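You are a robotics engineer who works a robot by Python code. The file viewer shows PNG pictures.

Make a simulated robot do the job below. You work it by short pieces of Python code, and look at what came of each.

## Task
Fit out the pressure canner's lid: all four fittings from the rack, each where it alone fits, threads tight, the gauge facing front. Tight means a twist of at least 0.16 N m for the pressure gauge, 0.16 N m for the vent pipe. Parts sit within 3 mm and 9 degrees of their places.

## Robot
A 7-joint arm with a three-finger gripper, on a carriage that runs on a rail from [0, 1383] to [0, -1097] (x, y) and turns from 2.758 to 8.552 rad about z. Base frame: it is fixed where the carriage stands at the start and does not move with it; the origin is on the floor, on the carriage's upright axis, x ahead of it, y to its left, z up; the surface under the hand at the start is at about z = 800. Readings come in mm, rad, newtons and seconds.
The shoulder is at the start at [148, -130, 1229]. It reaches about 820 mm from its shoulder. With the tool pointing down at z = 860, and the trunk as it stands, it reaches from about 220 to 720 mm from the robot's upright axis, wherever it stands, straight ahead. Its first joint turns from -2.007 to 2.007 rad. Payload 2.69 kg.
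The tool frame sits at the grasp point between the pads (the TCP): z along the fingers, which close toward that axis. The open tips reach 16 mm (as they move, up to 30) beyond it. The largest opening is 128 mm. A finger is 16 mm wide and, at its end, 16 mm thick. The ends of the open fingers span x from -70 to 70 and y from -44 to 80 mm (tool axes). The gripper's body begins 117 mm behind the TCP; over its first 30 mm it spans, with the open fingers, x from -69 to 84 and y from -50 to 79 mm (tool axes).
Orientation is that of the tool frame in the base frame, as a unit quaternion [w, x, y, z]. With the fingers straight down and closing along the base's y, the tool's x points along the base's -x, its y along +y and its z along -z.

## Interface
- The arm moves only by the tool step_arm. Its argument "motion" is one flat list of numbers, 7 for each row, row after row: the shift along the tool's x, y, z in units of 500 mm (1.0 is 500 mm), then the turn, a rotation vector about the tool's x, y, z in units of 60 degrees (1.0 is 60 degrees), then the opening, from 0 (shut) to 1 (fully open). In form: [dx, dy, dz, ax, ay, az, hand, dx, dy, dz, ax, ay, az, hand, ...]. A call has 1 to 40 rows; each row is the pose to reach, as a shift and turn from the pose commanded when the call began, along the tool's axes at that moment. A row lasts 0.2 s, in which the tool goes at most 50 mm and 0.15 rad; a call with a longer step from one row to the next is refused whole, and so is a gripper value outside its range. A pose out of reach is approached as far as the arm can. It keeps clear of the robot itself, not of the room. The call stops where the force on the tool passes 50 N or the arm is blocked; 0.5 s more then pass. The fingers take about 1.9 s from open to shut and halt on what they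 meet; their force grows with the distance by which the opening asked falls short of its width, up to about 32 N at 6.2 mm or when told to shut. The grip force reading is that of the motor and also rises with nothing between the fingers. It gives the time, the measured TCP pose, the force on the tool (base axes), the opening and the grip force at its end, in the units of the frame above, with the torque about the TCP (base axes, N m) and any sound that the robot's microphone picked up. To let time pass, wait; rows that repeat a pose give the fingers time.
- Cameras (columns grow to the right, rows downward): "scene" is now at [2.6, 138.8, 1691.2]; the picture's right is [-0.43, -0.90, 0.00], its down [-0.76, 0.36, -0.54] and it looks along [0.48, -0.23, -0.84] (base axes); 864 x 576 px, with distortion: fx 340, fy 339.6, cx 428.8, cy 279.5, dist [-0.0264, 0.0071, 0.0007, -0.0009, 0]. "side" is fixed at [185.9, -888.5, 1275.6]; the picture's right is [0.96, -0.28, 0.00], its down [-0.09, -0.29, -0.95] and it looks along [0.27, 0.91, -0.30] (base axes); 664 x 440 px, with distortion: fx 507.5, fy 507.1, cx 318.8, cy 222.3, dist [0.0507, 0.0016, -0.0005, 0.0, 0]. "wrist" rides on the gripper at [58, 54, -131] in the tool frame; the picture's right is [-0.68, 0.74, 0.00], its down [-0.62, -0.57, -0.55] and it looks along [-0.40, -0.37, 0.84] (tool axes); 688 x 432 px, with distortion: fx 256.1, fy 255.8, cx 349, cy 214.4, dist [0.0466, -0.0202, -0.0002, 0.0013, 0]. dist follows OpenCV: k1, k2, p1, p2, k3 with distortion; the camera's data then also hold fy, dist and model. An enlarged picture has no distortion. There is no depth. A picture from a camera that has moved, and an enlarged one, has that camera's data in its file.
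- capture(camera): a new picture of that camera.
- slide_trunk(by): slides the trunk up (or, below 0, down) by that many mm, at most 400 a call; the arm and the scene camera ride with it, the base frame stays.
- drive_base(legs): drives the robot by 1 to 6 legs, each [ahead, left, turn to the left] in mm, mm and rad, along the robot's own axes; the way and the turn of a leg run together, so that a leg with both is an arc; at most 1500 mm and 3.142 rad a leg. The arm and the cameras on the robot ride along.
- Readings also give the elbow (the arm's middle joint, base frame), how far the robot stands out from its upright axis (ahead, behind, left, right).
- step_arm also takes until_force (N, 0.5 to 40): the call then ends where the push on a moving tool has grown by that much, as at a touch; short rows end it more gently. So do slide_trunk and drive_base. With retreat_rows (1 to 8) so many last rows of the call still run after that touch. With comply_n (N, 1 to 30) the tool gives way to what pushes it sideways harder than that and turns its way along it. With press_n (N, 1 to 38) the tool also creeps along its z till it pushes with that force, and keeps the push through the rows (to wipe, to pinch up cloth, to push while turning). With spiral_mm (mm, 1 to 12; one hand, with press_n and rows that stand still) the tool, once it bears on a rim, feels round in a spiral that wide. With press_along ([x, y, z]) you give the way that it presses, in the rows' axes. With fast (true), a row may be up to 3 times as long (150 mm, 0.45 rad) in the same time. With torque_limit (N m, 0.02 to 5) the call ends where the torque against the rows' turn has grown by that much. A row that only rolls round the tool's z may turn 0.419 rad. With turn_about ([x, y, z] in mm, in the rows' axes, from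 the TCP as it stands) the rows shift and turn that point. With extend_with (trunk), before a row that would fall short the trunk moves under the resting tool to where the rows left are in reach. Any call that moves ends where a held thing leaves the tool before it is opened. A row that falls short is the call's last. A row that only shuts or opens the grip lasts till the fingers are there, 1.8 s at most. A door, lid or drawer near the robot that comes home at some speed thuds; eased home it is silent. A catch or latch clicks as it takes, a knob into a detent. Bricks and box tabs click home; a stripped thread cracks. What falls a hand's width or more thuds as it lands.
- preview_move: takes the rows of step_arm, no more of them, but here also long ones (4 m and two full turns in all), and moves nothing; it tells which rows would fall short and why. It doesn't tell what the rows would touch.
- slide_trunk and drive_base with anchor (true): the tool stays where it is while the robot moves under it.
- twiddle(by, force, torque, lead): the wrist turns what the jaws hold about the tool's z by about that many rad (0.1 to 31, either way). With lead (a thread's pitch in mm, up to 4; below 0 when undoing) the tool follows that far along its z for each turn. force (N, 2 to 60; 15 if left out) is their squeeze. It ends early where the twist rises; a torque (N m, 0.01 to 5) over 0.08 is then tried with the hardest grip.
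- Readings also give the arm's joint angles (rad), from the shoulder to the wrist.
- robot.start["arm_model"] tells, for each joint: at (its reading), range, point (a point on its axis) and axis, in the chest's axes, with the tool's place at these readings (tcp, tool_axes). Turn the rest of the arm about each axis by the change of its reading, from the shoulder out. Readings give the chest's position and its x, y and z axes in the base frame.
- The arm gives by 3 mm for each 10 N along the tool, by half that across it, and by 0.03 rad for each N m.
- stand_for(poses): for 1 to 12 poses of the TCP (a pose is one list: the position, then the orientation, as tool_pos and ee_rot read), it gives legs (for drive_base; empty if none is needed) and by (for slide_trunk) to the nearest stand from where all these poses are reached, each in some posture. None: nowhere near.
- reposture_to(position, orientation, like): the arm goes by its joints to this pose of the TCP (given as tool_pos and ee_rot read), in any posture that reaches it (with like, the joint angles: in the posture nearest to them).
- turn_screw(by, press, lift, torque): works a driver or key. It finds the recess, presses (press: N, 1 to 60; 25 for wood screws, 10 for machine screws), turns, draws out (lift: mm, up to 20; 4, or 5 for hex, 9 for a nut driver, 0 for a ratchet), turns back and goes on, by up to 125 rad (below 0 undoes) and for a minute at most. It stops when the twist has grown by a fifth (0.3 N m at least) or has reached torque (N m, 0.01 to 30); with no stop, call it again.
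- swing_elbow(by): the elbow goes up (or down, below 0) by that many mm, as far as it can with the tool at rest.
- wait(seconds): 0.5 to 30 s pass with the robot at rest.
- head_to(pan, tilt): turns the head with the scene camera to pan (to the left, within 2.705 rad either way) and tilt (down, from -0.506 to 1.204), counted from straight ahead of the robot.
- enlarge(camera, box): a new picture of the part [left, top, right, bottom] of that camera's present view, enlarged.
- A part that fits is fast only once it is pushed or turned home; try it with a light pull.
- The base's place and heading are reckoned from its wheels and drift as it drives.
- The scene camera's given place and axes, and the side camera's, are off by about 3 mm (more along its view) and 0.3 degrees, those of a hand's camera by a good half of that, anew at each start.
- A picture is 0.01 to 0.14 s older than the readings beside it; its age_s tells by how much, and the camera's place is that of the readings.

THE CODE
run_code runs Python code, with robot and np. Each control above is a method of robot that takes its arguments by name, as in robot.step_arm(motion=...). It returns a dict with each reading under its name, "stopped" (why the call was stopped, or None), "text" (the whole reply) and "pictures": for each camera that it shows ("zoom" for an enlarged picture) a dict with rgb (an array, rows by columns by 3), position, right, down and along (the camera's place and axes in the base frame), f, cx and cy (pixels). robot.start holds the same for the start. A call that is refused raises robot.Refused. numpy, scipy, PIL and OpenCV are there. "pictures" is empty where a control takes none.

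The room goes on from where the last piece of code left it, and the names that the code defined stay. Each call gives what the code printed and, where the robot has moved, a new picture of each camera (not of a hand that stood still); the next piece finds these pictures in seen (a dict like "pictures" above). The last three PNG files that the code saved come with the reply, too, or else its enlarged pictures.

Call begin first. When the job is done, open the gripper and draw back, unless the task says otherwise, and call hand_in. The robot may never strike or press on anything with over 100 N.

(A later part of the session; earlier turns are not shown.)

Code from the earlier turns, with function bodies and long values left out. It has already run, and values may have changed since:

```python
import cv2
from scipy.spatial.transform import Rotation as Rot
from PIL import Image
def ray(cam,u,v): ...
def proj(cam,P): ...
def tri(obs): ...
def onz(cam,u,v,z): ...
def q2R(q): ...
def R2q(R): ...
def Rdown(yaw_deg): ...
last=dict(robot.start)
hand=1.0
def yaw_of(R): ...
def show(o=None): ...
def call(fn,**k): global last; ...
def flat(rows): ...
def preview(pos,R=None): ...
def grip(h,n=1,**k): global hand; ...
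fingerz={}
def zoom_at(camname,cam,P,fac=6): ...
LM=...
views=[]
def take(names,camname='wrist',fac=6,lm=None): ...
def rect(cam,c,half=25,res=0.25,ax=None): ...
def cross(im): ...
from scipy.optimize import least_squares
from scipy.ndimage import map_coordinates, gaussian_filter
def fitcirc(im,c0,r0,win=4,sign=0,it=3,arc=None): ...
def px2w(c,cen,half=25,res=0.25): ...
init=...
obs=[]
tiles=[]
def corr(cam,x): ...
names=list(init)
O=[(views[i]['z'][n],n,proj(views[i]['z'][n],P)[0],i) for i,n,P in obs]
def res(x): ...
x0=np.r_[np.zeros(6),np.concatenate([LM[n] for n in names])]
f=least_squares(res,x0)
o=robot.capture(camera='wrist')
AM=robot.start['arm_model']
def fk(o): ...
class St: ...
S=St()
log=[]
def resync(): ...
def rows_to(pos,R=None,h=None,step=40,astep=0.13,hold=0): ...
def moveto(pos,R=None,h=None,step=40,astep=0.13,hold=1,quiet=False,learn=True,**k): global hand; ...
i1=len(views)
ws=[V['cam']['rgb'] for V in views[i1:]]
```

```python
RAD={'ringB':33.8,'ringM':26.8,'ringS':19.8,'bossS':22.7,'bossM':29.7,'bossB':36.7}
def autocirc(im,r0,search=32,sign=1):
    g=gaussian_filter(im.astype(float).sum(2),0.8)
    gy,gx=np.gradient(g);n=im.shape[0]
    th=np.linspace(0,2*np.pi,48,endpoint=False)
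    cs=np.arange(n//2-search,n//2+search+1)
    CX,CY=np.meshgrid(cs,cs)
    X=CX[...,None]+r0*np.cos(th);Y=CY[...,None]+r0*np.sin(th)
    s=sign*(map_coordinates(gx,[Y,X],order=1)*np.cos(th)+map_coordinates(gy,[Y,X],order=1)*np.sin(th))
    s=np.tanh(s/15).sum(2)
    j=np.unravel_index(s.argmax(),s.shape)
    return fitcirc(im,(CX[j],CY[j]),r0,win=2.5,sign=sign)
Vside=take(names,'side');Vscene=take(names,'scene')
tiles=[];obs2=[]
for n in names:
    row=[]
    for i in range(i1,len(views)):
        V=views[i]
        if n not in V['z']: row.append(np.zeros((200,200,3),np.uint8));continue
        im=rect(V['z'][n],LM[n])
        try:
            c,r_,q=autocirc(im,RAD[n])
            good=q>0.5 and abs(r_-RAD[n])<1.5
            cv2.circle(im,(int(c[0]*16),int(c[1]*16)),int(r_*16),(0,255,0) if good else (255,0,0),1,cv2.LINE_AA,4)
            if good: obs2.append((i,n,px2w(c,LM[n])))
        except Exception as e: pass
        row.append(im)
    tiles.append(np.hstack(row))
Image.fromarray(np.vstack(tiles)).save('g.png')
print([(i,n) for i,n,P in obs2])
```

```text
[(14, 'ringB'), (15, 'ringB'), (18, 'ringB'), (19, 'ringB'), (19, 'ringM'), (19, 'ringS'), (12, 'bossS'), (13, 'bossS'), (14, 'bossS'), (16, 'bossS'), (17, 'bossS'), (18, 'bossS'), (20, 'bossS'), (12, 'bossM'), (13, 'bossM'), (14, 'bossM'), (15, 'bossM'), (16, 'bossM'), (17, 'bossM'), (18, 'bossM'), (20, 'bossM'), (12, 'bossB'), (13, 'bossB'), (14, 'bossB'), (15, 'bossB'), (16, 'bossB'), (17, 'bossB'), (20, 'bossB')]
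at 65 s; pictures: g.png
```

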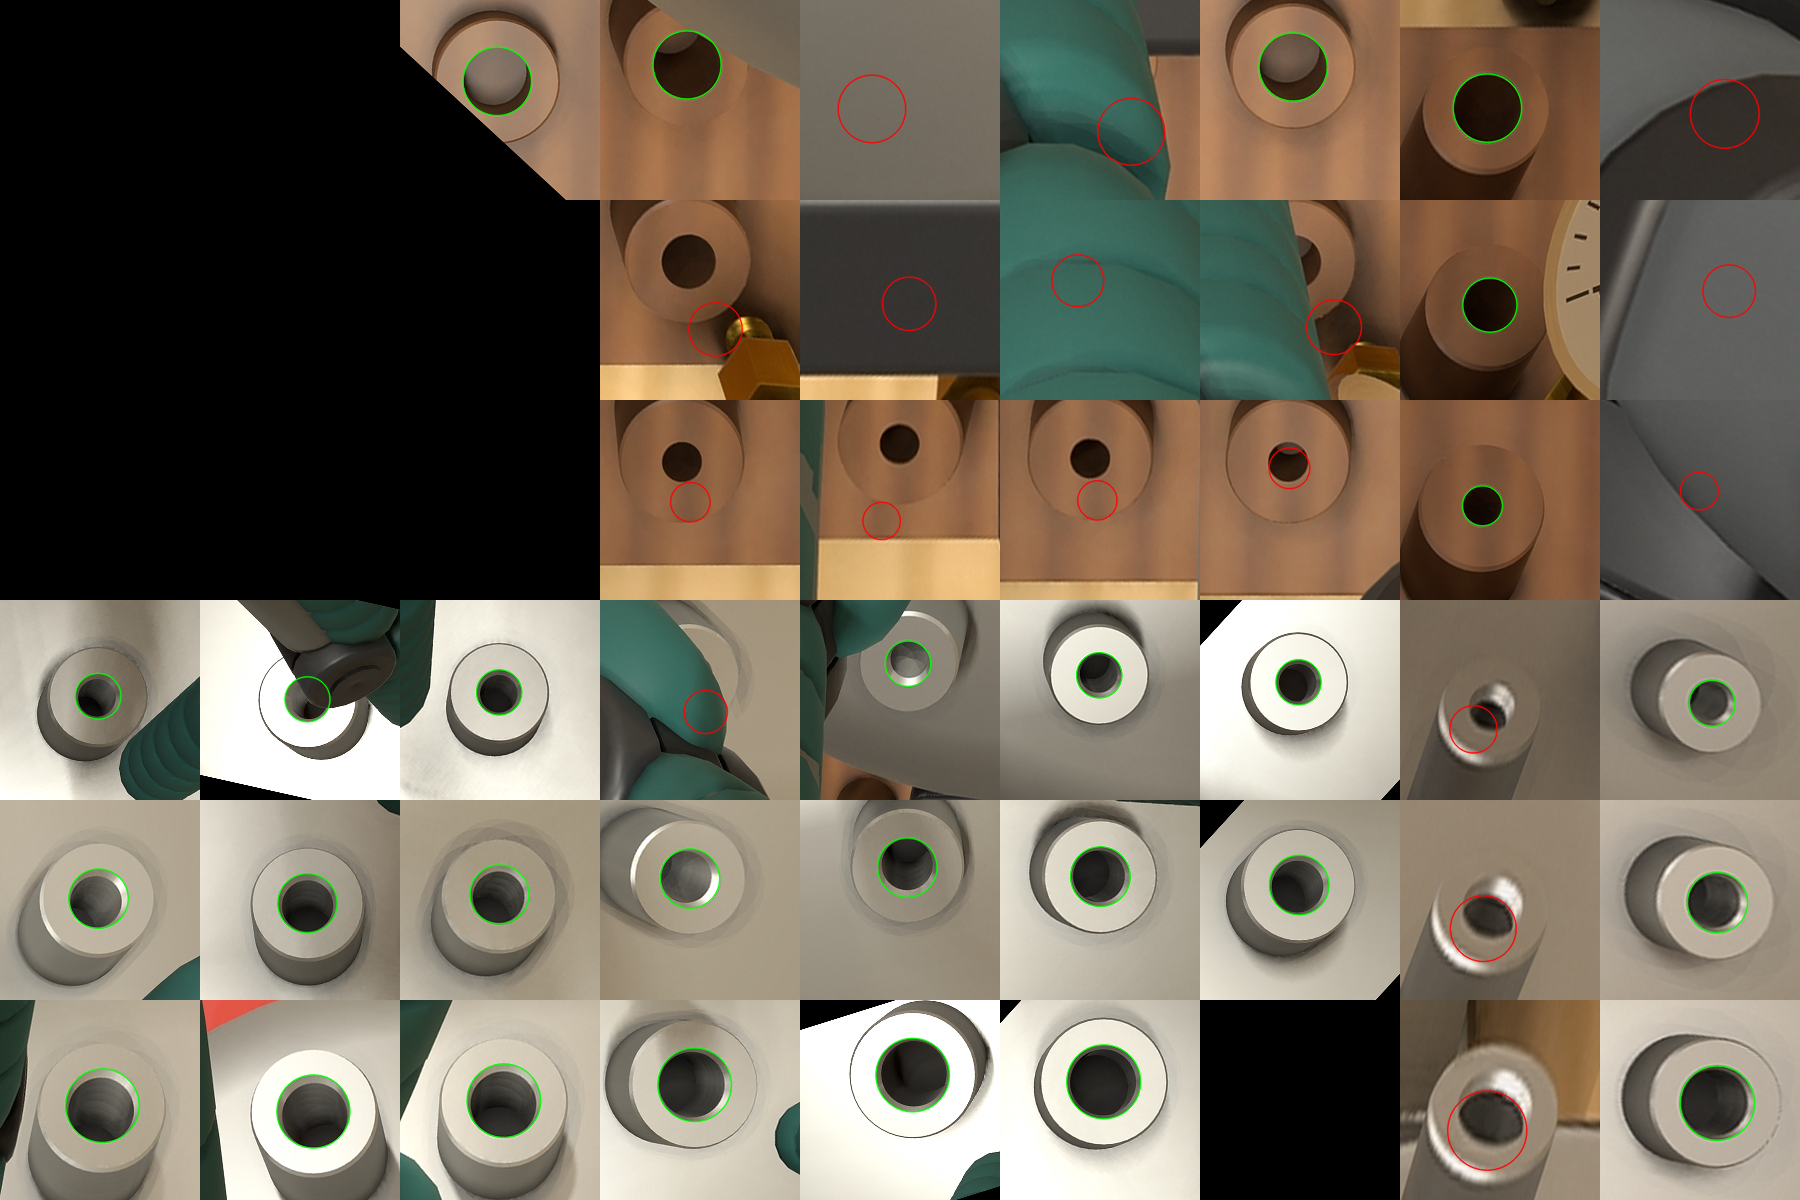

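```python
for i,n,c0 in [(15,'ringM',(89,61)),(15,'ringS',(82,62)),(16,'ringS',(100,44)),(17,'ringS',(90,58)),(18,'ringS',(88,62))]:
    c,r_,q=fitcirc(rect(views[i]['z'][n],LM[n]),c0,RAD[n],3,1);print(i,n,c,r_,q);obs2.append((i,n,px2w(c,LM[n])))
for n,c0 in [('bossS',(91,108)),('bossM',(89,108)),('bossB',(92,106))]:
    obs2.append((19,n,px2w(c0,LM[n])))
ALL=[(views[i]['z'][n],n,proj(views[i]['z'][n],P)[0],i) for i,n,P in obs+obs2]
CT=np.array([58.06,54.05,-131.2])
# nominal wrist mount in tool axes, averaged
Ms=[V['R'].inv()*Rot.from_matrix(np.array([V['cam']['right'],V['cam']['down'],V['cam']['along']]).T) for V in views if V['camname']=='wrist']
MT=Rot.concatenate(Ms).mean()
CT=np.mean([V['R'].inv().apply(V['cam']['position']-V['pos']) for V in views if V['camname']=='wrist'],0);print(CT,MT.as_matrix().T.round(4))
wi=[i for i,V in enumerate(views) if V['camname']=='wrist']
def wcam(cam,pos,R,xw):
    c=dict(cam);c['position']=pos+R.apply(CT+MT.apply(xw[:3]))
    c['right'],c['down'],c['along']=(R*MT*Rot.from_rotvec(np.array(xw[3:6])*1e-3)).as_matrix().T
    return c
def tool_from_cam(cam):
    R=Rot.from_matrix(np.array([cam['right'],cam['down'],cam['along']]).T)*MT.inv()
    return np.array(cam['position'])-R.apply(CT),R
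for i in wi:
    p2,R2=tool_from_cam(views[i]['cam']);print(i,(p2-views[i]['pos']).round(1),((R2*views[i]['R'].inv()).as_rotvec()*1e3).round(1))
def res(x):
    out=[];L=x[18:36].reshape(6,3);N=x[36:].reshape(-1,6)
    for cam,n,uv,i in ALL:
        P=L[names.index(n)];V=views[i]
        if V['camname']=='wrist':
            e=N[wi.index(i)];c=wcam(cam,V['pos']+e[:3],Rot.from_rotvec(e[3:]*1e-3)*V['R'],x[:6]);s=0.12
        else:
            c=corr(cam,x[6:12] if V['camname']=='side' else x[12:18]);s=0.3
        d=np.dot(P-c['position'],c['along'])
        out+=list((proj(c,P)[0]-uv)*d/c['f']/s)
    for k,i in enumerate(wi):
        V=views[i];e=N[k];p2,R2=tool_from_cam(V['cam'])
        out+=list(e[:3]/0.6)+list(e[3:]/2)
        out+=list((V['pos']+e[:3]-p2)/0.7)+list((Rot.from_rotvec(e[3:]*1e-3)*V['R']*R2.inv()).as_rotvec()*1e3/2.2)
    out+=list(x[:3]/2)+list(x[3:6]/4)+list(x[6:9]/3)+list(x[9:12]/5)+list(x[12:15]/3)+list(x[15:18]/5)
    return np.array(out)
x0=np.r_[np.zeros(18),np.concatenate([LM[n] for n in names]),np.zeros(6*len(wi))]
f=least_squares(res,x0)
cov=np.linalg.inv(f.jac.T@f.jac);sd=np.sqrt(np.diag(cov))
XW,XS,XC=f.x[:6],f.x[6:12],f.x[12:18]
print(XW.round(2),sd[:6].round(2));print(XS.round(2));print(XC.round(2))
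for k,n in enumerate(names): print(n,f.x[18+3*k:21+3*k].round(2),sd[18+3*k:21+3*k].round(2))
print('rms',np.sqrt(np.mean(f.fun[:2*len(ALL)]**2)),np.abs(f.fun[:2*len(ALL)]).max())
print(f.x[36:].reshape(-1,6).round(1))
```

```text
15 ringM [88.22899581 61.20844908] 27.003330004684205 1.0
15 ringS [81.51159257 61.46314658] 19.988464064097965 1.0
16 ringS [99.02906465 43.66326534] 19.764704298842535 1.0
17 ringS [89.71326015 58.06813235] 19.84627293412334 1.0
18 ringS [87.58260588 61.46230053] 19.89283706191302 1.0
[  58.56415768   53.70976287 -130.59245066] [[-6.763e-01  7.366e-01 -3.000e-04]
 [-6.160e-01 -5.658e-01 -5.480e-01]
 [-4.039e-01 -3.704e-01  8.365e-01]]
0 [0.2 0.6 0.1] [ 0.3 -0.8 -0.7]
1 [ 0.2  1.  -0.7] [0.  0.8 0.4]
2 [0.4 0.9 0. ] [-1.7 -0.4  2. ]
3 [-1.1  1.3 -0.2] [-1.3  2.8 -1.1]
4 [ 0.1  0.4 -0.6] [-2.   0.3 -0.6]
5 [ 1.  -0.2  0.3] [ 0.2  0.2 -1.8]
6 [-2.3  0.6 -2.2] [-0.1  1.9  2. ]
7 [-0.5  0.2 -0.9] [-2.6 -0.3  1.6]
8 [ 0.2 -0.6 -0.2] [-1.3 -0.2  0.9]
9 [-0.4  0.6  0.4] [ 0.6 -2.2 -0.8]
10 [-0.1 -1.   1.7] [-2.3  1.6 -2.9]
11 [0.1 0.2 0.7] [-0.8 -2.8 -2.7]
12 [-0.7  2.2  1. ] [-0.6 -0.3  1.5]
13 [0.3 0.2 0.3] [-1.  -2.4 -0.2]
14 [ 0.8  0.5 -0.2] [ 1.1 -2.5 -0.2]
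15 [-1.8 -0.1  1.1] [1.1 1.  0.2]
16 [-1.4  0.8 -0.7] [-4.1 -0.5  1.3]
17 [0.1 1.  0.5] [4.3 2.8 0.9]
18 [-0.2  1.3 -0.8] [2.5 0.7 0.1]
[-1.27  1.11  0.04 -1.67  2.45 -0.3 ] [0.23 0.94 1.39 0.87 0.83 0.9 ]
[-2.05  0.31 -0.15 -1.05  4.38  0.21]
[-0.62  1.21  0.39 -3.62 -1.76 -2.24]
ringB [ 487.49 -272.13  818.08] [0.18 0.18 1.71]
ringM [ 487.43 -359.01  818.1 ] [0.22 0.22 1.72]
ringS [ 397.54 -358.94  818.13] [0.23 0.23 1.71]
bossS [ 477.69  -74.24 1005.98] [0.13 0.14 1.68]
bossM [ 537.73   -2.22 1006.  ] [0.16 0.15 1.69]
bossB [ 477.73   69.82 1006.03] [0.19 0.19 1.69]
rms 0.2710135747821304 1.3568739997909416
[[-0.1  0.1  0.4 -0.2 -0.1 -0.5]
 [ 0.1  0.2 -0.2 -0.4  0.3  1.2]
 [ 0.2  0.4  0.3 -0.6 -0.3  1. ]
 [-0.   1.  -0.3  0.3  0.4 -0.8]
 [ 0.   0.4 -0.4 -0.4  0.2 -0.1]
 [ 0.2 -0.4  0.1 -0.6  0.6 -1.7]
 [-0.2 -0.1 -1.1 -0.1  0.2  1. ]
 [-0.6  0.3 -0.2 -1.1  0.2  0.8]
 [ 0.5 -0.7  0.  -1.  -0.5  1.1]
 [ 0.2  0.1 -0.3  0.3 -1.3 -0.4]
 [-0.3 -0.1  0.7 -0.9  1.1 -0.8]
 [ 0.4  0.9  0.5  0.4 -1.7 -1.3]
 [-1.   1.5  0.3 -0.1  0.5  1. ]
 [-0.2  0.4  0.2 -0.2 -0.8  0.3]
 [ 0.6 -0.6 -0.2  0.1 -1.8 -0.5]
 [-1.3 -0.2  0.2  0.9  1.1 -0.8]
 [-0.8  0.  -0.2 -3.3  0.   1. ]
 [-0.1  0.3  0.4  3.1  2.  -0.7]
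 [-0.   0.7 -0.2  0.9  0.   0.5]]
at 65 s; pictures: none, as the robot has not moved
```

```python
for k,n in enumerate(names): LM[n]=f.x[18+3*k:21+3*k].copy()
NB=f.x[36:].reshape(-1,6).copy()
for k,i in enumerate(wi):
    V=views[i];V['pos2']=V['pos']+NB[k,:3];V['R2']=Rot.from_rotvec(NB[k,3:]*1e-3)*V['R']
def vc(i,n=None):
    V=views[i];cam=V['cam'] if n is None else V['z'][n]
    if V['camname']=='wrist': return wcam(cam,V.get('pos2',V['pos']),V.get('R2',V['R']),XW)
    return corr(cam,XS if V['camname']=='side' else XC)
# picks from the first rectified sheet (old planes)
old={'plug':[401.4,-253.6,829.3],'vent':[514.1,-219.1,840],'weight':[580.7,-245.6,830]}
def pick(n,i,c0,r0,sign=0,win=3):
    cam=views[i]['z'][n];c,r_,q=fitcirc(rect(cam,old[n]),c0,r0,win,sign)
    uv=proj(cam,px2w(c,old[n]))[0];print(n,i,c.round(1),round(r_/2,1),round(q,2))
    return (vc(i,n),uv[0],uv[1])
print('plug top',tri([pick('plug',i,c,34) for i,c in [(0,(104,87)),(1,(97,95)),(2,(106,108)),(3,(110,86)),(5,(121,105))]]))
print('vent tip',tri([pick('vent',i,c,6.5,1,2) for i,c in [(0,(116,73)),(1,(112,72)),(2,(109,73)),(4,(111,81))]]))
print('vent knurl',tri([pick('vent',i,c,46) for i,c in [(0,(72,96)),(1,(63,124)),(2,(83,145)),(4,(119,114))]]))
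print('weight top',tri([pick('weight',i,c,31) for i,c in [(1,(114,79)),(2,(116,81)),(5,(122,82))]]))
Vs=take(['plug','vent','weight','gauge'],'side');isd=len(views)-1
ims=[Vs['z'][n]['rgb'] for n in ['plug','vent','weight','gauge']]
Image.fromarray(np.vstack([np.hstack(ims[:2]),np.hstack(ims[2:])])).save('f.png')
ims=[views[i]['z']['gauge']['rgb'] for i in range(6)]+[views[15]['z']['ringM']['rgb'],views[18]['z']['ringM']['rgb']]
Image.fromarray(np.vstack([np.hstack(ims[:2]),np.hstack(ims[2:4]),np.hstack(ims[4:6]),np.hstack(ims[6:])])).save('g.png')
```

```text
plug 0 [103.9  85.7] 16.7 0.98
plug 1 [97.7 94.7] 16.7 0.93
plug 2 [104.5 106. ] 16.9 0.93
plug 3 [108.4  86.8] 17.6 0.38
plug 5 [119.6 104.2] 17.7 0.54
plug top (array([ 402.7, -251.7,  825.4]), [0.2, 0.1, 0.3, 0.2, 0.2])
vent 0 [116.4  74.3] 3.0 1.0
vent 1 [111.7  71.7] 3.0 0.81
vent 2 [109.   73.7] 3.0 0.65
vent 4 [110.6  80.7] 3.0 1.0
vent tip (array([ 515.5, -216.1,  847.2]), [0.0, 0.0, 0.1, 0.1])
vent 0 [71.  96.7] 23.1 0.69
vent 1 [ 63.2 123.2] 23.8 0.71
vent 2 [ 82.9 144.6] 23.6 0.52
vent 4 [117.3 114.4] 22.9 0.92
vent knurl (array([ 515.5, -216.1,  821.1]), [0.3, 0.1, 0.2, 0.0])
weight 1 [114.4  77.7] 16.1 0.66
weight 2 [115.4  80.1] 16.0 0.62
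weight 5 [121.6  79.9] 15.8 0.57
weight top (array([ 583.4, -242.1,  834.9]), [0.1, 0.0, 0.2])
at 65 s; pictures: f.png, g.png
```

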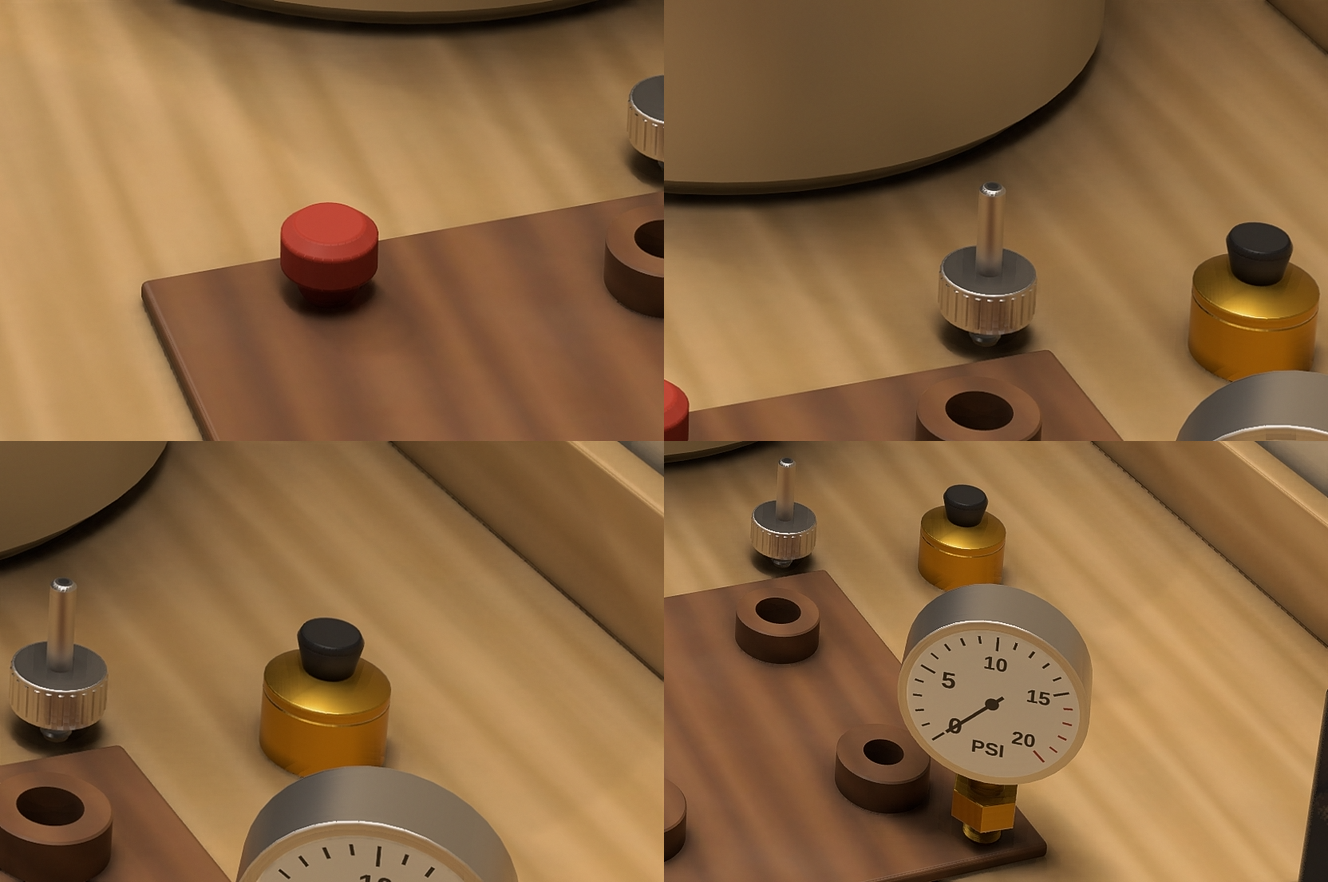

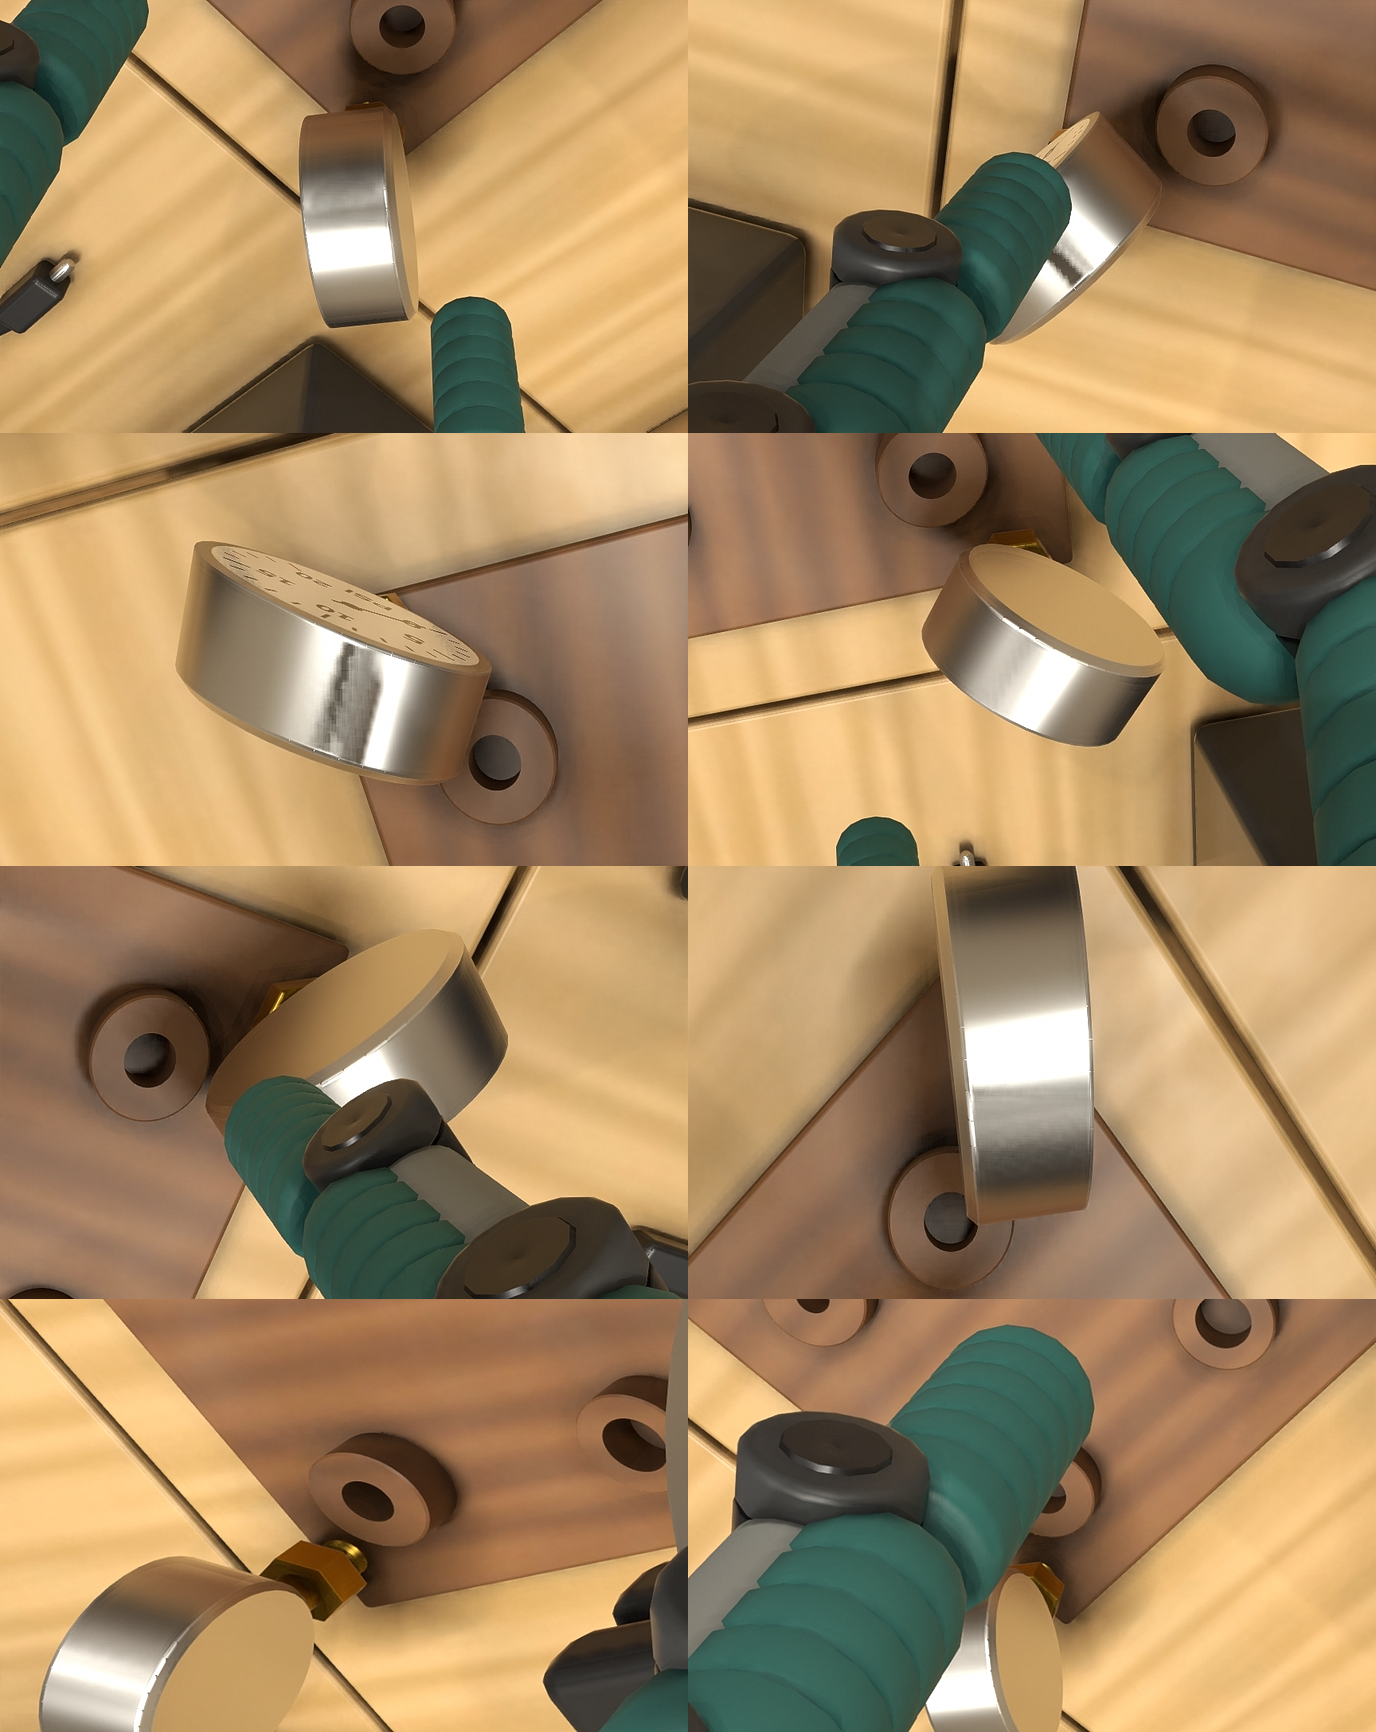

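```python
LM['plug']=np.array([402.7,-251.7,825.4]);LM['vent']=np.array([515.5,-216.1,821.1]);LM['weight']=np.array([583.4,-242.1,834.9])
def vprof(cam,xy,zc,half=30,res=0.125,grid=5):
    d=np.array([xy[0],xy[1],0])-np.array([cam['position'][0],cam['position'][1],0]);d/=np.linalg.norm(d)
    e1=np.array([d[1],-d[0],0])
    im=rect(cam,[xy[0],xy[1],zc],half,res,ax=(e1,[0,0,-1]))
    n=im.shape[0]
    for k in np.arange(-half,half+.1,grid):
        j=int((k+half)/res)
        if j<n:
            im[j,::6]=(0,255,255);im[::6,j]=(0,255,255)
            cv2.putText(im,'%d'%(zc-k),(0,j),0,0.35,(255,255,255),1)
            cv2.putText(im,'%d'%k,(j,n-3),0,0.35,(255,255,255),1)
    el=(cam['position'][2]-zc)/np.hypot(*(np.array(xy[:2])-cam['position'][:2]));print('tan elev',round(el,3))
    return im
print('hub',tri([(vc(isd,'gauge'),328,263),(vc(2,'gauge'),352,172)]))
print('foot',tri([(vc(isd,'gauge'),317,389),(vc(15,'ringM'),347,258)]))
ims=[vprof(vc(isd,n),LM[n],825) for n in ['plug','vent','weight']]
Image.fromarray(np.hstack(ims)).save('f.png')
```

```text
hub (array([ 500.4, -402.2,  865.1]), [0.2, 0.2])
foot (array([ 507.7, -391.7,  806.6]), [0.1, 0.1])
tan elev 0.669
tan elev 0.601
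tan elev 0.593
at 65 s; pictures: f.png
```

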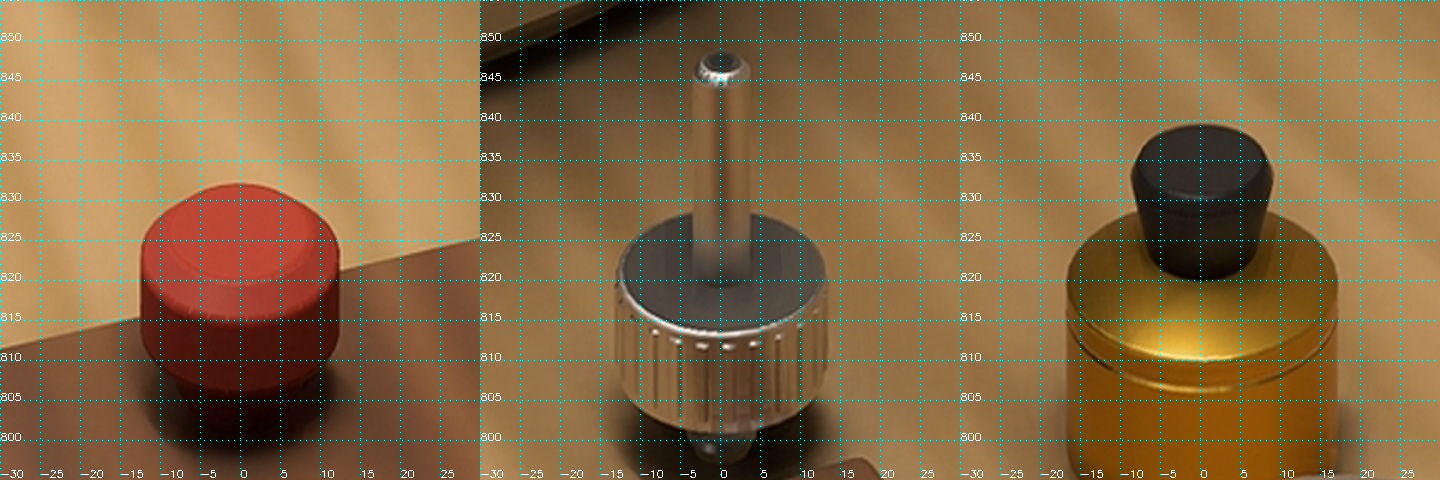

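```python
def gauge_pts(g,ch=1.5):
    x0,y0,zc,a,Rr,T=g[:6];a=np.radians(a)
    nrm=np.array([np.cos(a),np.sin(a),0]);t=np.array([-np.sin(a),np.cos(a),0]);up=np.array([0,0,1.])
    th=np.linspace(0,2*np.pi,120,endpoint=False);C=np.array([x0,y0,zc])
    cir=np.cos(th)[:,None]*t+np.sin(th)[:,None]*up
    return [C+nrm*s+cir*r_ for s,r_ in [(T/2,Rr-ch),(T/2-ch,Rr),(-T/2+ch,Rr),(-T/2,Rr-ch)]]
def overlay(cam,curves,col=(0,255,0)):
    im=cam['rgb'].copy()
    for c in curves:
        uv=proj(cam,c)
        for u,v in uv: cv2.circle(im,(int(u*16),int(v*16)),10,col,-1,cv2.LINE_AA,4)
    return im
from scipy.spatial import ConvexHull
gv=[vc(isd,'gauge'),vc(0,'gauge'),vc(2,'gauge'),vc(3,'gauge'),vc(5,'gauge'),vc(4,'gauge'),vc(15,'ringM')]
def sil_edges(cam,pts,win):
    uv=proj(cam,pts);h=ConvexHull(uv);P=uv[h.vertices]
    Q=np.roll(P,-1,0);L=np.linalg.norm(Q-P,axis=1);s=np.r_[0,np.cumsum(L)]
    ss=np.linspace(0,s[-1],150,endpoint=False);k=np.searchsorted(s,ss,side='right')-1
    X=P[k]+(Q[k]-P[k])*((ss-s[k])/L[k])[:,None];T=(Q[k]-P[k])/L[k][:,None];N=np.c_[T[:,1],-T[:,0]]
    g=gaussian_filter(cam['rgb'].astype(float),(.7,.7,0));H,W=g.shape[:2]
    rr=np.arange(-win,win+.01,.25);XX=X[:,0,None]+N[:,0,None]*rr;YY=X[:,1,None]+N[:,1,None]*rr
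    pr=np.stack([map_coordinates(g[...,j],[YY,XX],order=1,mode='nearest') for j in range(3)],-1)
    d=np.linalg.norm(np.gradient(pr,axis=1),axis=2);i=d.argmax(1)
    ok=(i>0)&(i<len(rr)-1)&(d.max(1)>2)&(X[:,0]>5)&(X[:,0]<W-5)&(X[:,1]>5)&(X[:,1]<H-5)
    return (X+N*rr[i][:,None])[ok],N[ok]
def fit_sil(model,x0,cams,wins=(8,5,3,2),mask=None):
    x=np.array(x0,float)
    for win in wins:
        E=[sil_edges(c,model(x),win) for c in cams]
        def rs(x):
            pts=model(x);out=[]
            for c,(X,N) in zip(cams,E):
                uv=proj(c,pts);out+=list((uv@N.T).max(0)-(X*N).sum(1))
            return np.array(out)
        ff=least_squares(rs,x,loss='cauchy',f_scale=0.6);x=ff.x
    return x,np.mean(np.abs(ff.fun)<1)
G,q=fit_sil(lambda g:np.vstack(gauge_pts(g)),[507.7,-391.7,865.1,-124.8,31,25],gv)
print(G.round(2),q)
ims=[cv2.resize(overlay(c,gauge_pts(G)),(688,433)) for c in gv[:6]]
Image.fromarray(np.vstack([np.hstack(ims[:2]),np.hstack(ims[2:4]),np.hstack(ims[4:6])])).save('g.png')
Image.fromarray(np.hstack([vprof(vc(isd,'gauge'),G[:2],825),vprof(vc(15,'ringM'),G[:2],825)])).save('f.png')
```

```text
[ 507.28 -392.14  864.99 -124.78   29.91   23.94] 0.8428761651131824
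tan elev 0.761
tan elev 0.765
at 65 s; pictures: g.png, f.png
```

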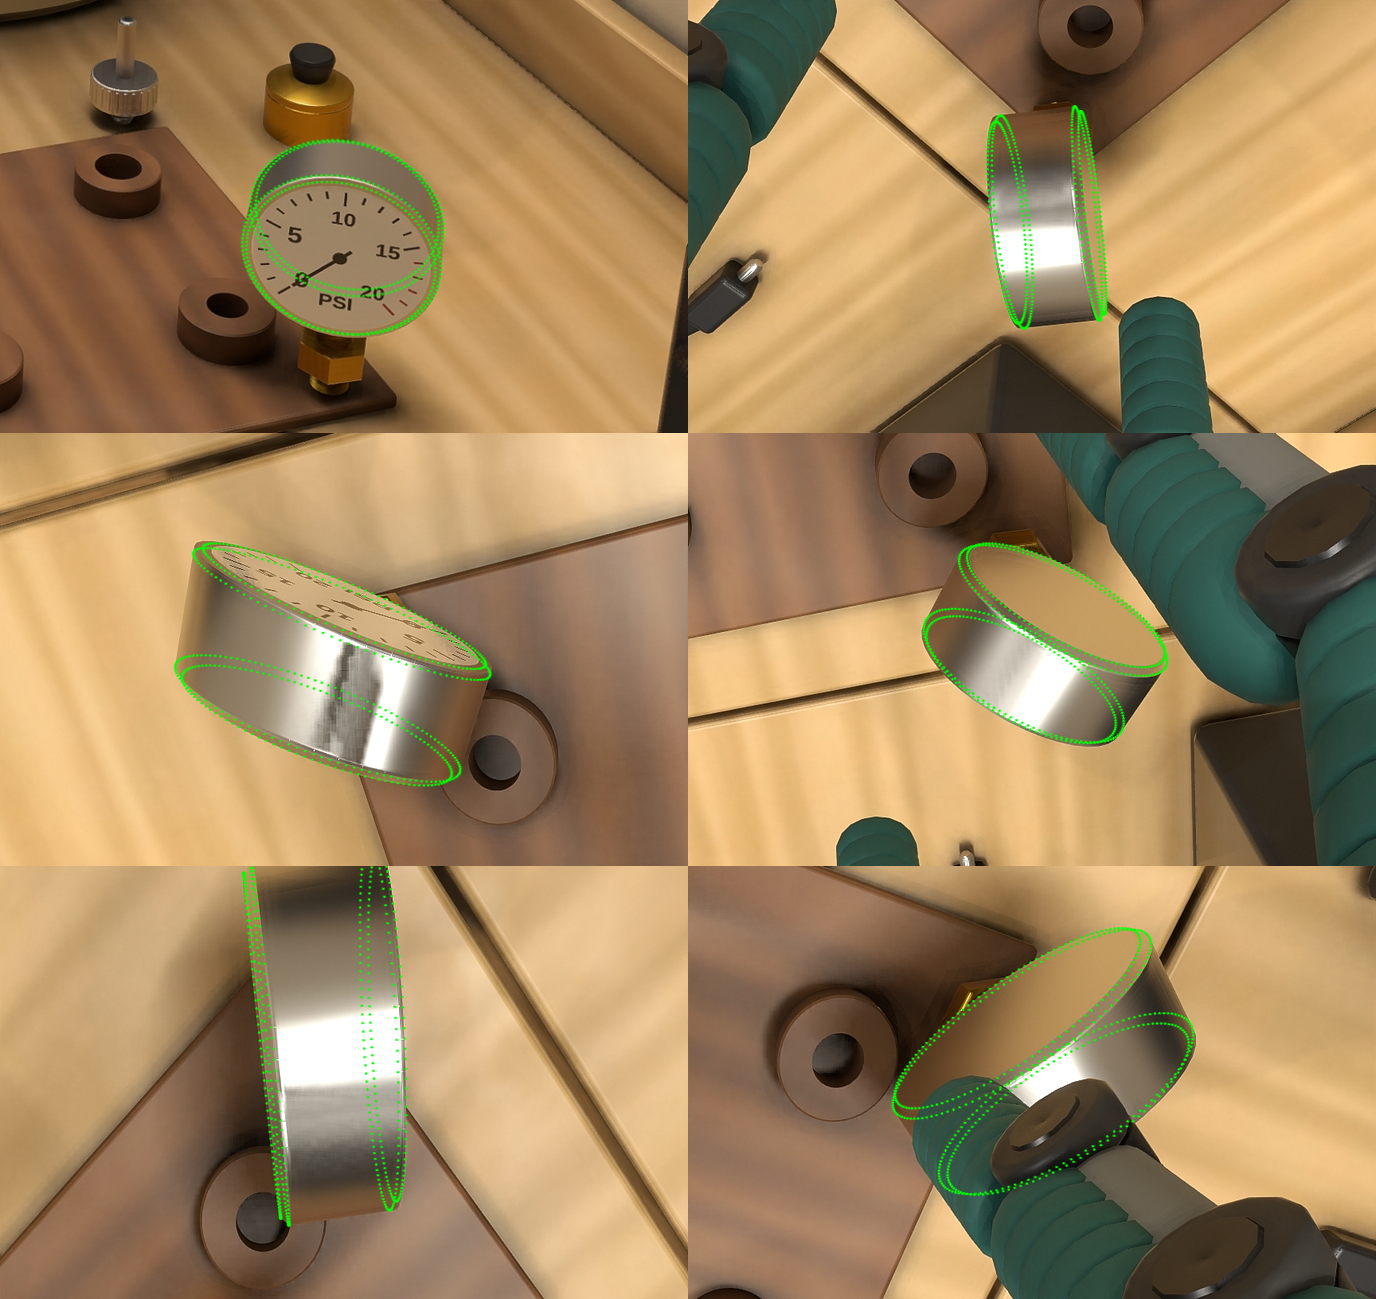

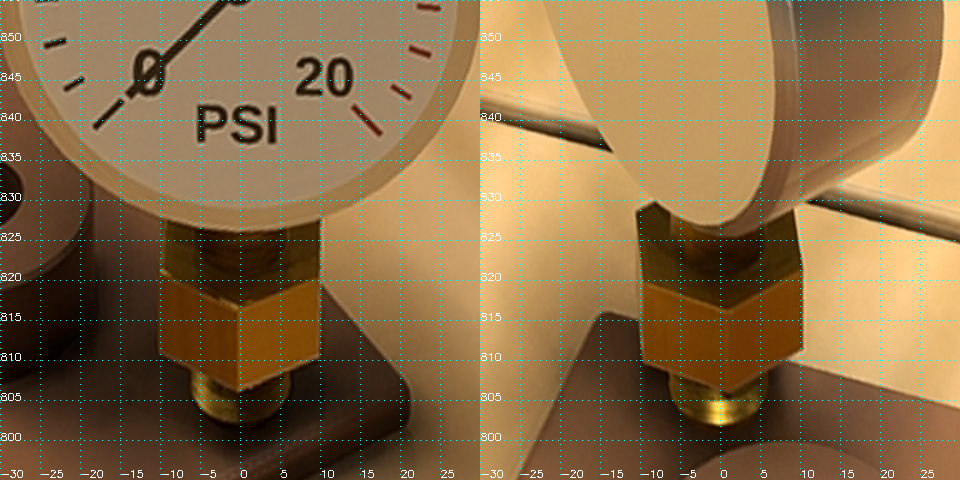

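```python
ims=[]
for h in [1.0,0.5,0.25,0.0]:
    z,w,o=fingerz[h];c=corr(z,XS);p=np.array(o['tool_pos']);R=q2R(o['ee_rot'])
    rho=o['opening']/2+8
    row=[]
    for a in [210,330]:
        P=p+R.apply([rho*np.cos(np.radians(a)),rho*np.sin(np.radians(a)),0])
        row.append(vprof(c,P[:2],982,half=20,res=0.125))
    ims.append(np.vstack(row))
Image.fromarray(np.hstack(ims)).save('f.png')
```

```text
tan elev 0.474
tan elev 0.519
tan elev 0.473
tan elev 0.497
tan elev 0.473
tan elev 0.487
tan elev 0.472
tan elev 0.477
at 65 s; pictures: f.png
```

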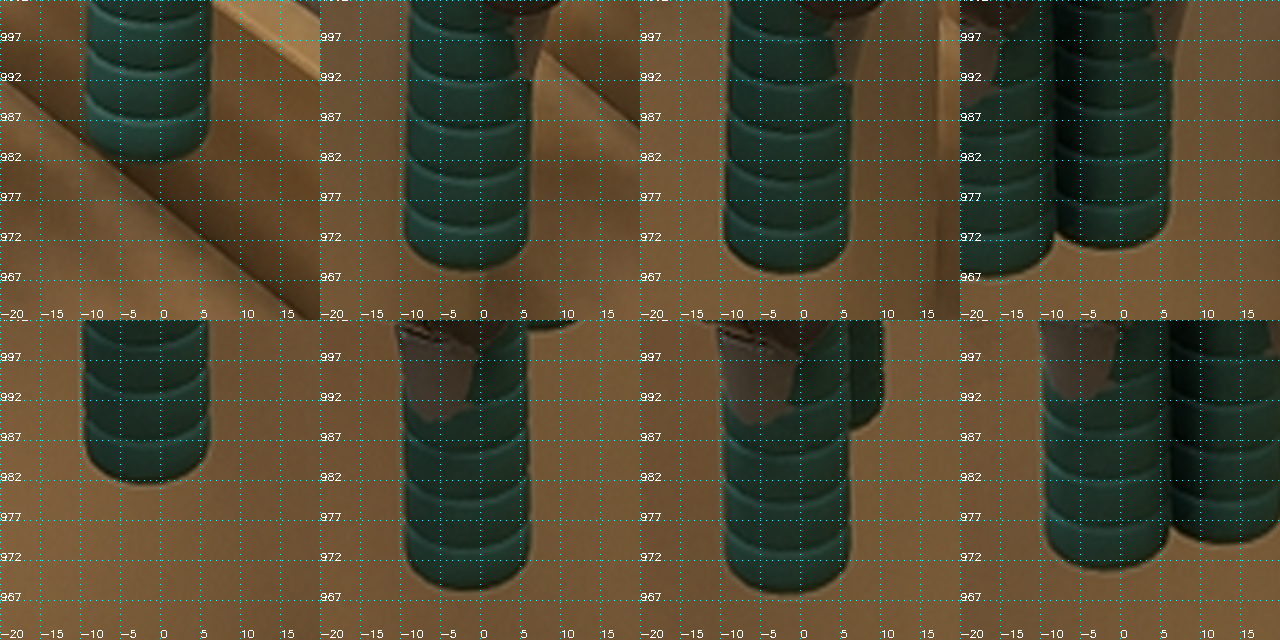

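```python
def ext(op): return 30.1-70+np.sqrt(70**2-((op-44)/2)**2)
def finger_curves(p,R,op,zs=(1,8,15,22)):
    out=[];th=np.linspace(0,2*np.pi,40,endpoint=False)
    for a in [90,210,330]:
        rho=op/2+8;c=np.array([rho*np.cos(np.radians(a)),rho*np.sin(np.radians(a))])
        for z in zs:
            out.append(p+R.apply(np.c_[c[0]+8*np.cos(th),c[1]+8*np.sin(th),np.full(40,ext(op)-z)]))
    return out
def est_pose(o=None,cam=None):
    o=o or last
    ps=[np.array(o['tool_pos'],float)];Rs=[q2R(o['ee_rot'])]
    if cam is not None:
        p2,R2=tool_from_cam(cam);ps.append(p2);Rs.append(R2)
    return np.mean(ps,0),Rot.concatenate(Rs).mean()
def locate(lms,sheet=None,verbose=True):
    cam=robot.capture(camera='wrist')['pictures']['wrist']
    p,R=est_pose(last,cam);O=[];ims=[]
    for n in lms:
        z=zoom_at('wrist',cam,LM[n])
        if z is None: continue
        c=wcam(z,p,R,XW);im=rect(c,LM[n])
        try:
            cc,r_,q=autocirc(im,RAD[n],search=14)
        except Exception: continue
        good=q>0.45 and abs(r_-RAD[n])<0.9
        cv2.circle(im,(int(cc[0]*16),int(cc[1]*16)),int(r_*16),(0,255,0) if good else (255,0,0),1,cv2.LINE_AA,4);ims.append(im)
        if good: O.append((z,n,proj(c,px2w(cc,LM[n]))[0]))
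    def rs(e):
        out=list(e[:3]/0.5)+list(e[3:]/1.5)
        for z,n,uv in O:
            c=wcam(z,p+e[:3],Rot.from_rotvec(e[3:]*1e-3)*R,XW);d=np.dot(LM[n]-c['position'],c['along'])
            out+=list((proj(c,LM[n])[0]-uv)*d/c['f']/0.1)
        return np.array(out)
    ff=least_squares(rs,np.zeros(6));e=ff.x
    p2=p+e[:3];R2=Rot.from_rotvec(e[3:]*1e-3)*R
    if verbose: print('locate',[o[1] for o in O],'pos',p2.round(2),'yaw %.2f'%yaw_of(R2),'zax',R2.as_matrix()[:,2].round(4),'corr',e.round(1),'res %.2f'%np.abs(ff.fun[6:]*0.1).max() if O else '')
    if sheet and ims: Image.fromarray(np.hstack(ims)).save(sheet)
    return p2,R2,cam
moveto([480,-280,1100],Rdown(60),h=0.3)
moveto([470,-300,960],Rdown(60),h=0.3);call('wait',seconds=0.7);show()
p,R,cam=locate(['ringB','ringM','ringS'],'h.png')
z=zoom_at('wrist',cam,p+R.apply([0,0,20]),3);c=wcam(z,p,R,XW)
a=overlay(c,finger_curves(p,R,last['opening']))
sc=robot.capture(camera='side')['pictures']['side'];z=zoom_at('side',sc,p+R.apply([0,0,15]),6)
b=overlay(corr(z,XS),finger_curves(p,R,last['opening']))
Image.fromarray(np.hstack([a[:432],b[:432]])).save('f.png')
```

```text
err [1.5 1.3 0.4] [-3.  5.  0.] fk-cmd [0.5 2.1 0.8] [-2.  5.  2.]
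t 67.0 pos [481.5, -278.7, 1100.4] yaw 60.0 zax [-0.005 -0.003 -1.   ] F [0.1, -0.5, 0.0] T [-0.02, -0.02, 0.01] open 38.4 gf 0.2 J [0.742, -0.23, 0.412, 1.833, -0.288, 1.052, -1.84] stop None
  err [0.2 0.  0.5] [-1.  2. -3.] fk-cmd [1.  1.7 1.3] [-2.  0. -1.]
t 68.3 pos [470.2, -300.0, 960.5] yaw 59.8 zax [-0.002 -0.001 -1.   ] F [-0.7, 0.6, 0.1] T [0.02, -0.03, 0.0] open 38.4 gf 0.1 J [0.773, -0.209, 0.75, 1.944, -0.136, 0.518, -1.738] stop None
t 69.0 pos [470.6, -300.3, 960.5] yaw 59.8 zax [-0.002 -0.001 -1.   ] F [-0.3, 0.2, 0.4] T [0.0, 0.03, 0.01] open 38.4 gf 0.1 J [0.773, -0.209, 0.75, 1.946, -0.136, 0.518, -1.737] stop None
locate ['ringB', 'ringM', 'ringS'] pos [ 470.4  -298.94  960.54] yaw 59.87 zax [-2.e-03 -8.e-04 -1.e+00] corr [-0.4  0.4  0.   0.2  0.5  0.7] res 0.06
at 69 s; pictures: scene, wrist, side, h.png, f.png
```

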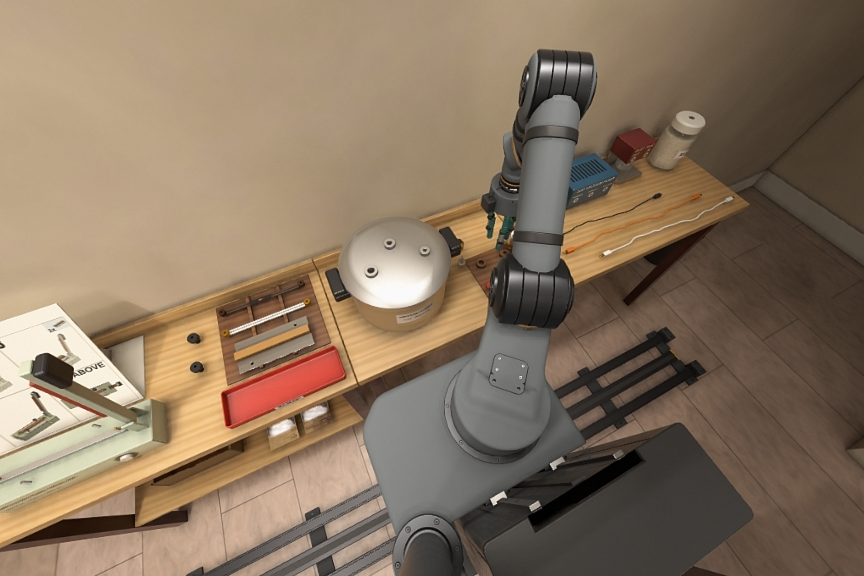

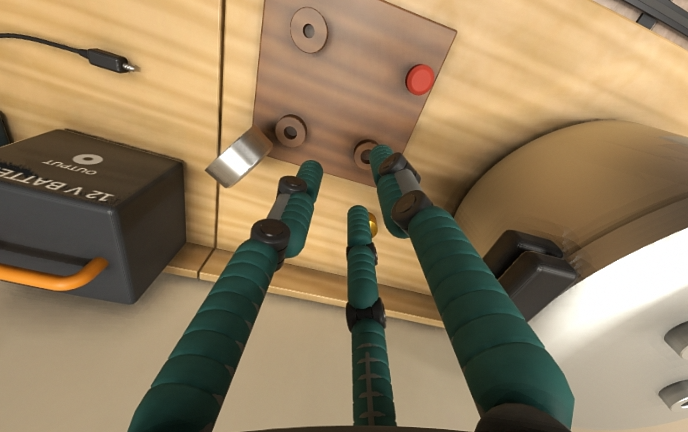

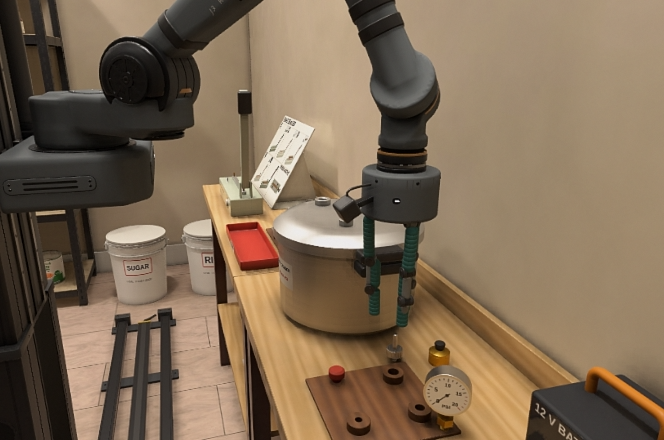

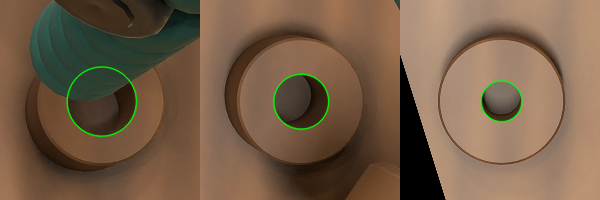

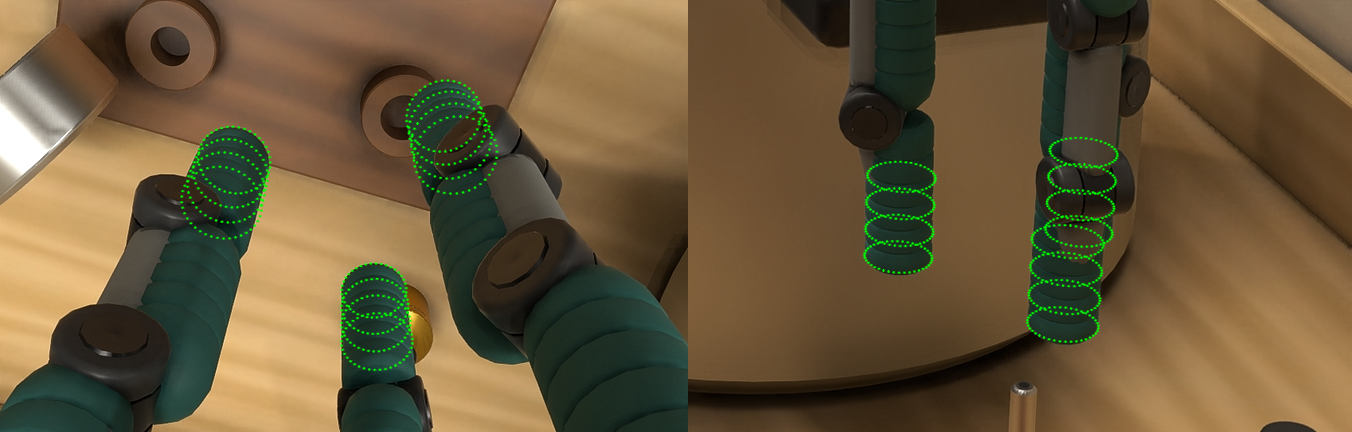

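```python
moveto([470,-330,1060],Rdown(60));
moveto([500,-260,1110],Rdown(90),h=1.0);call('wait',seconds=0.7)
LM['handle']=np.array([505,-155,965.]);
Va=take(['handle'],'wrist',3);ia=len(views)-1
Vb=take(['handle'],'side',5);ib=len(views)-1
sc=robot.capture(camera='side')['pictures']['side'];p,R=est_pose(last,Va['cam'])
zb=zoom_at('side',sc,p+R.apply([0,0,-130]),3.5)
Image.fromarray(np.hstack([Va['z']['handle']['rgb'][:432],Vb['z']['handle']['rgb'][:432]])).save('f.png')
Image.fromarray(vprof(corr(zb,XS),p[:2],p[2]+130,half=120,res=0.3,grid=20)).save('g.png');print(p)
```

```text
err [ 0.9 -1.1 -0.8] [-1.  2. -3.] fk-cmd [ 0.1 -0.1 -0.2] [ 0.  3. -2.]
t 70.3 pos [470.9, -331.1, 1059.2] yaw 59.8 zax [-0.002 -0.001 -1.   ] F [0.1, -0.4, -0.1] T [0.0, 0.02, 0.01] open 38.4 gf 0.1 J [0.81, -0.187, 0.55, 1.787, -0.251, 0.941, -1.916] stop None
  err [ 1.  -0.2 -0.1] [ 3. -3.  3.] fk-cmd [0.  0.9 0.2] [ 3. -1.  4.]
t 71.8 pos [501.0, -260.2, 1109.9] yaw 90.2 zax [ 0.003  0.003 -1.   ] F [-0.2, -0.1, -0.4] T [-0.01, 0.01, 0.0] open 128.0 gf 0.0 J [0.757, -0.319, 0.422, 1.77, -0.298, 1.112, -2.316] stop None
tan elev 0.05
[ 500.18178951 -259.64246341 1110.18514434]
at 72 s; pictures: scene, wrist, side, f.png, g.png
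```

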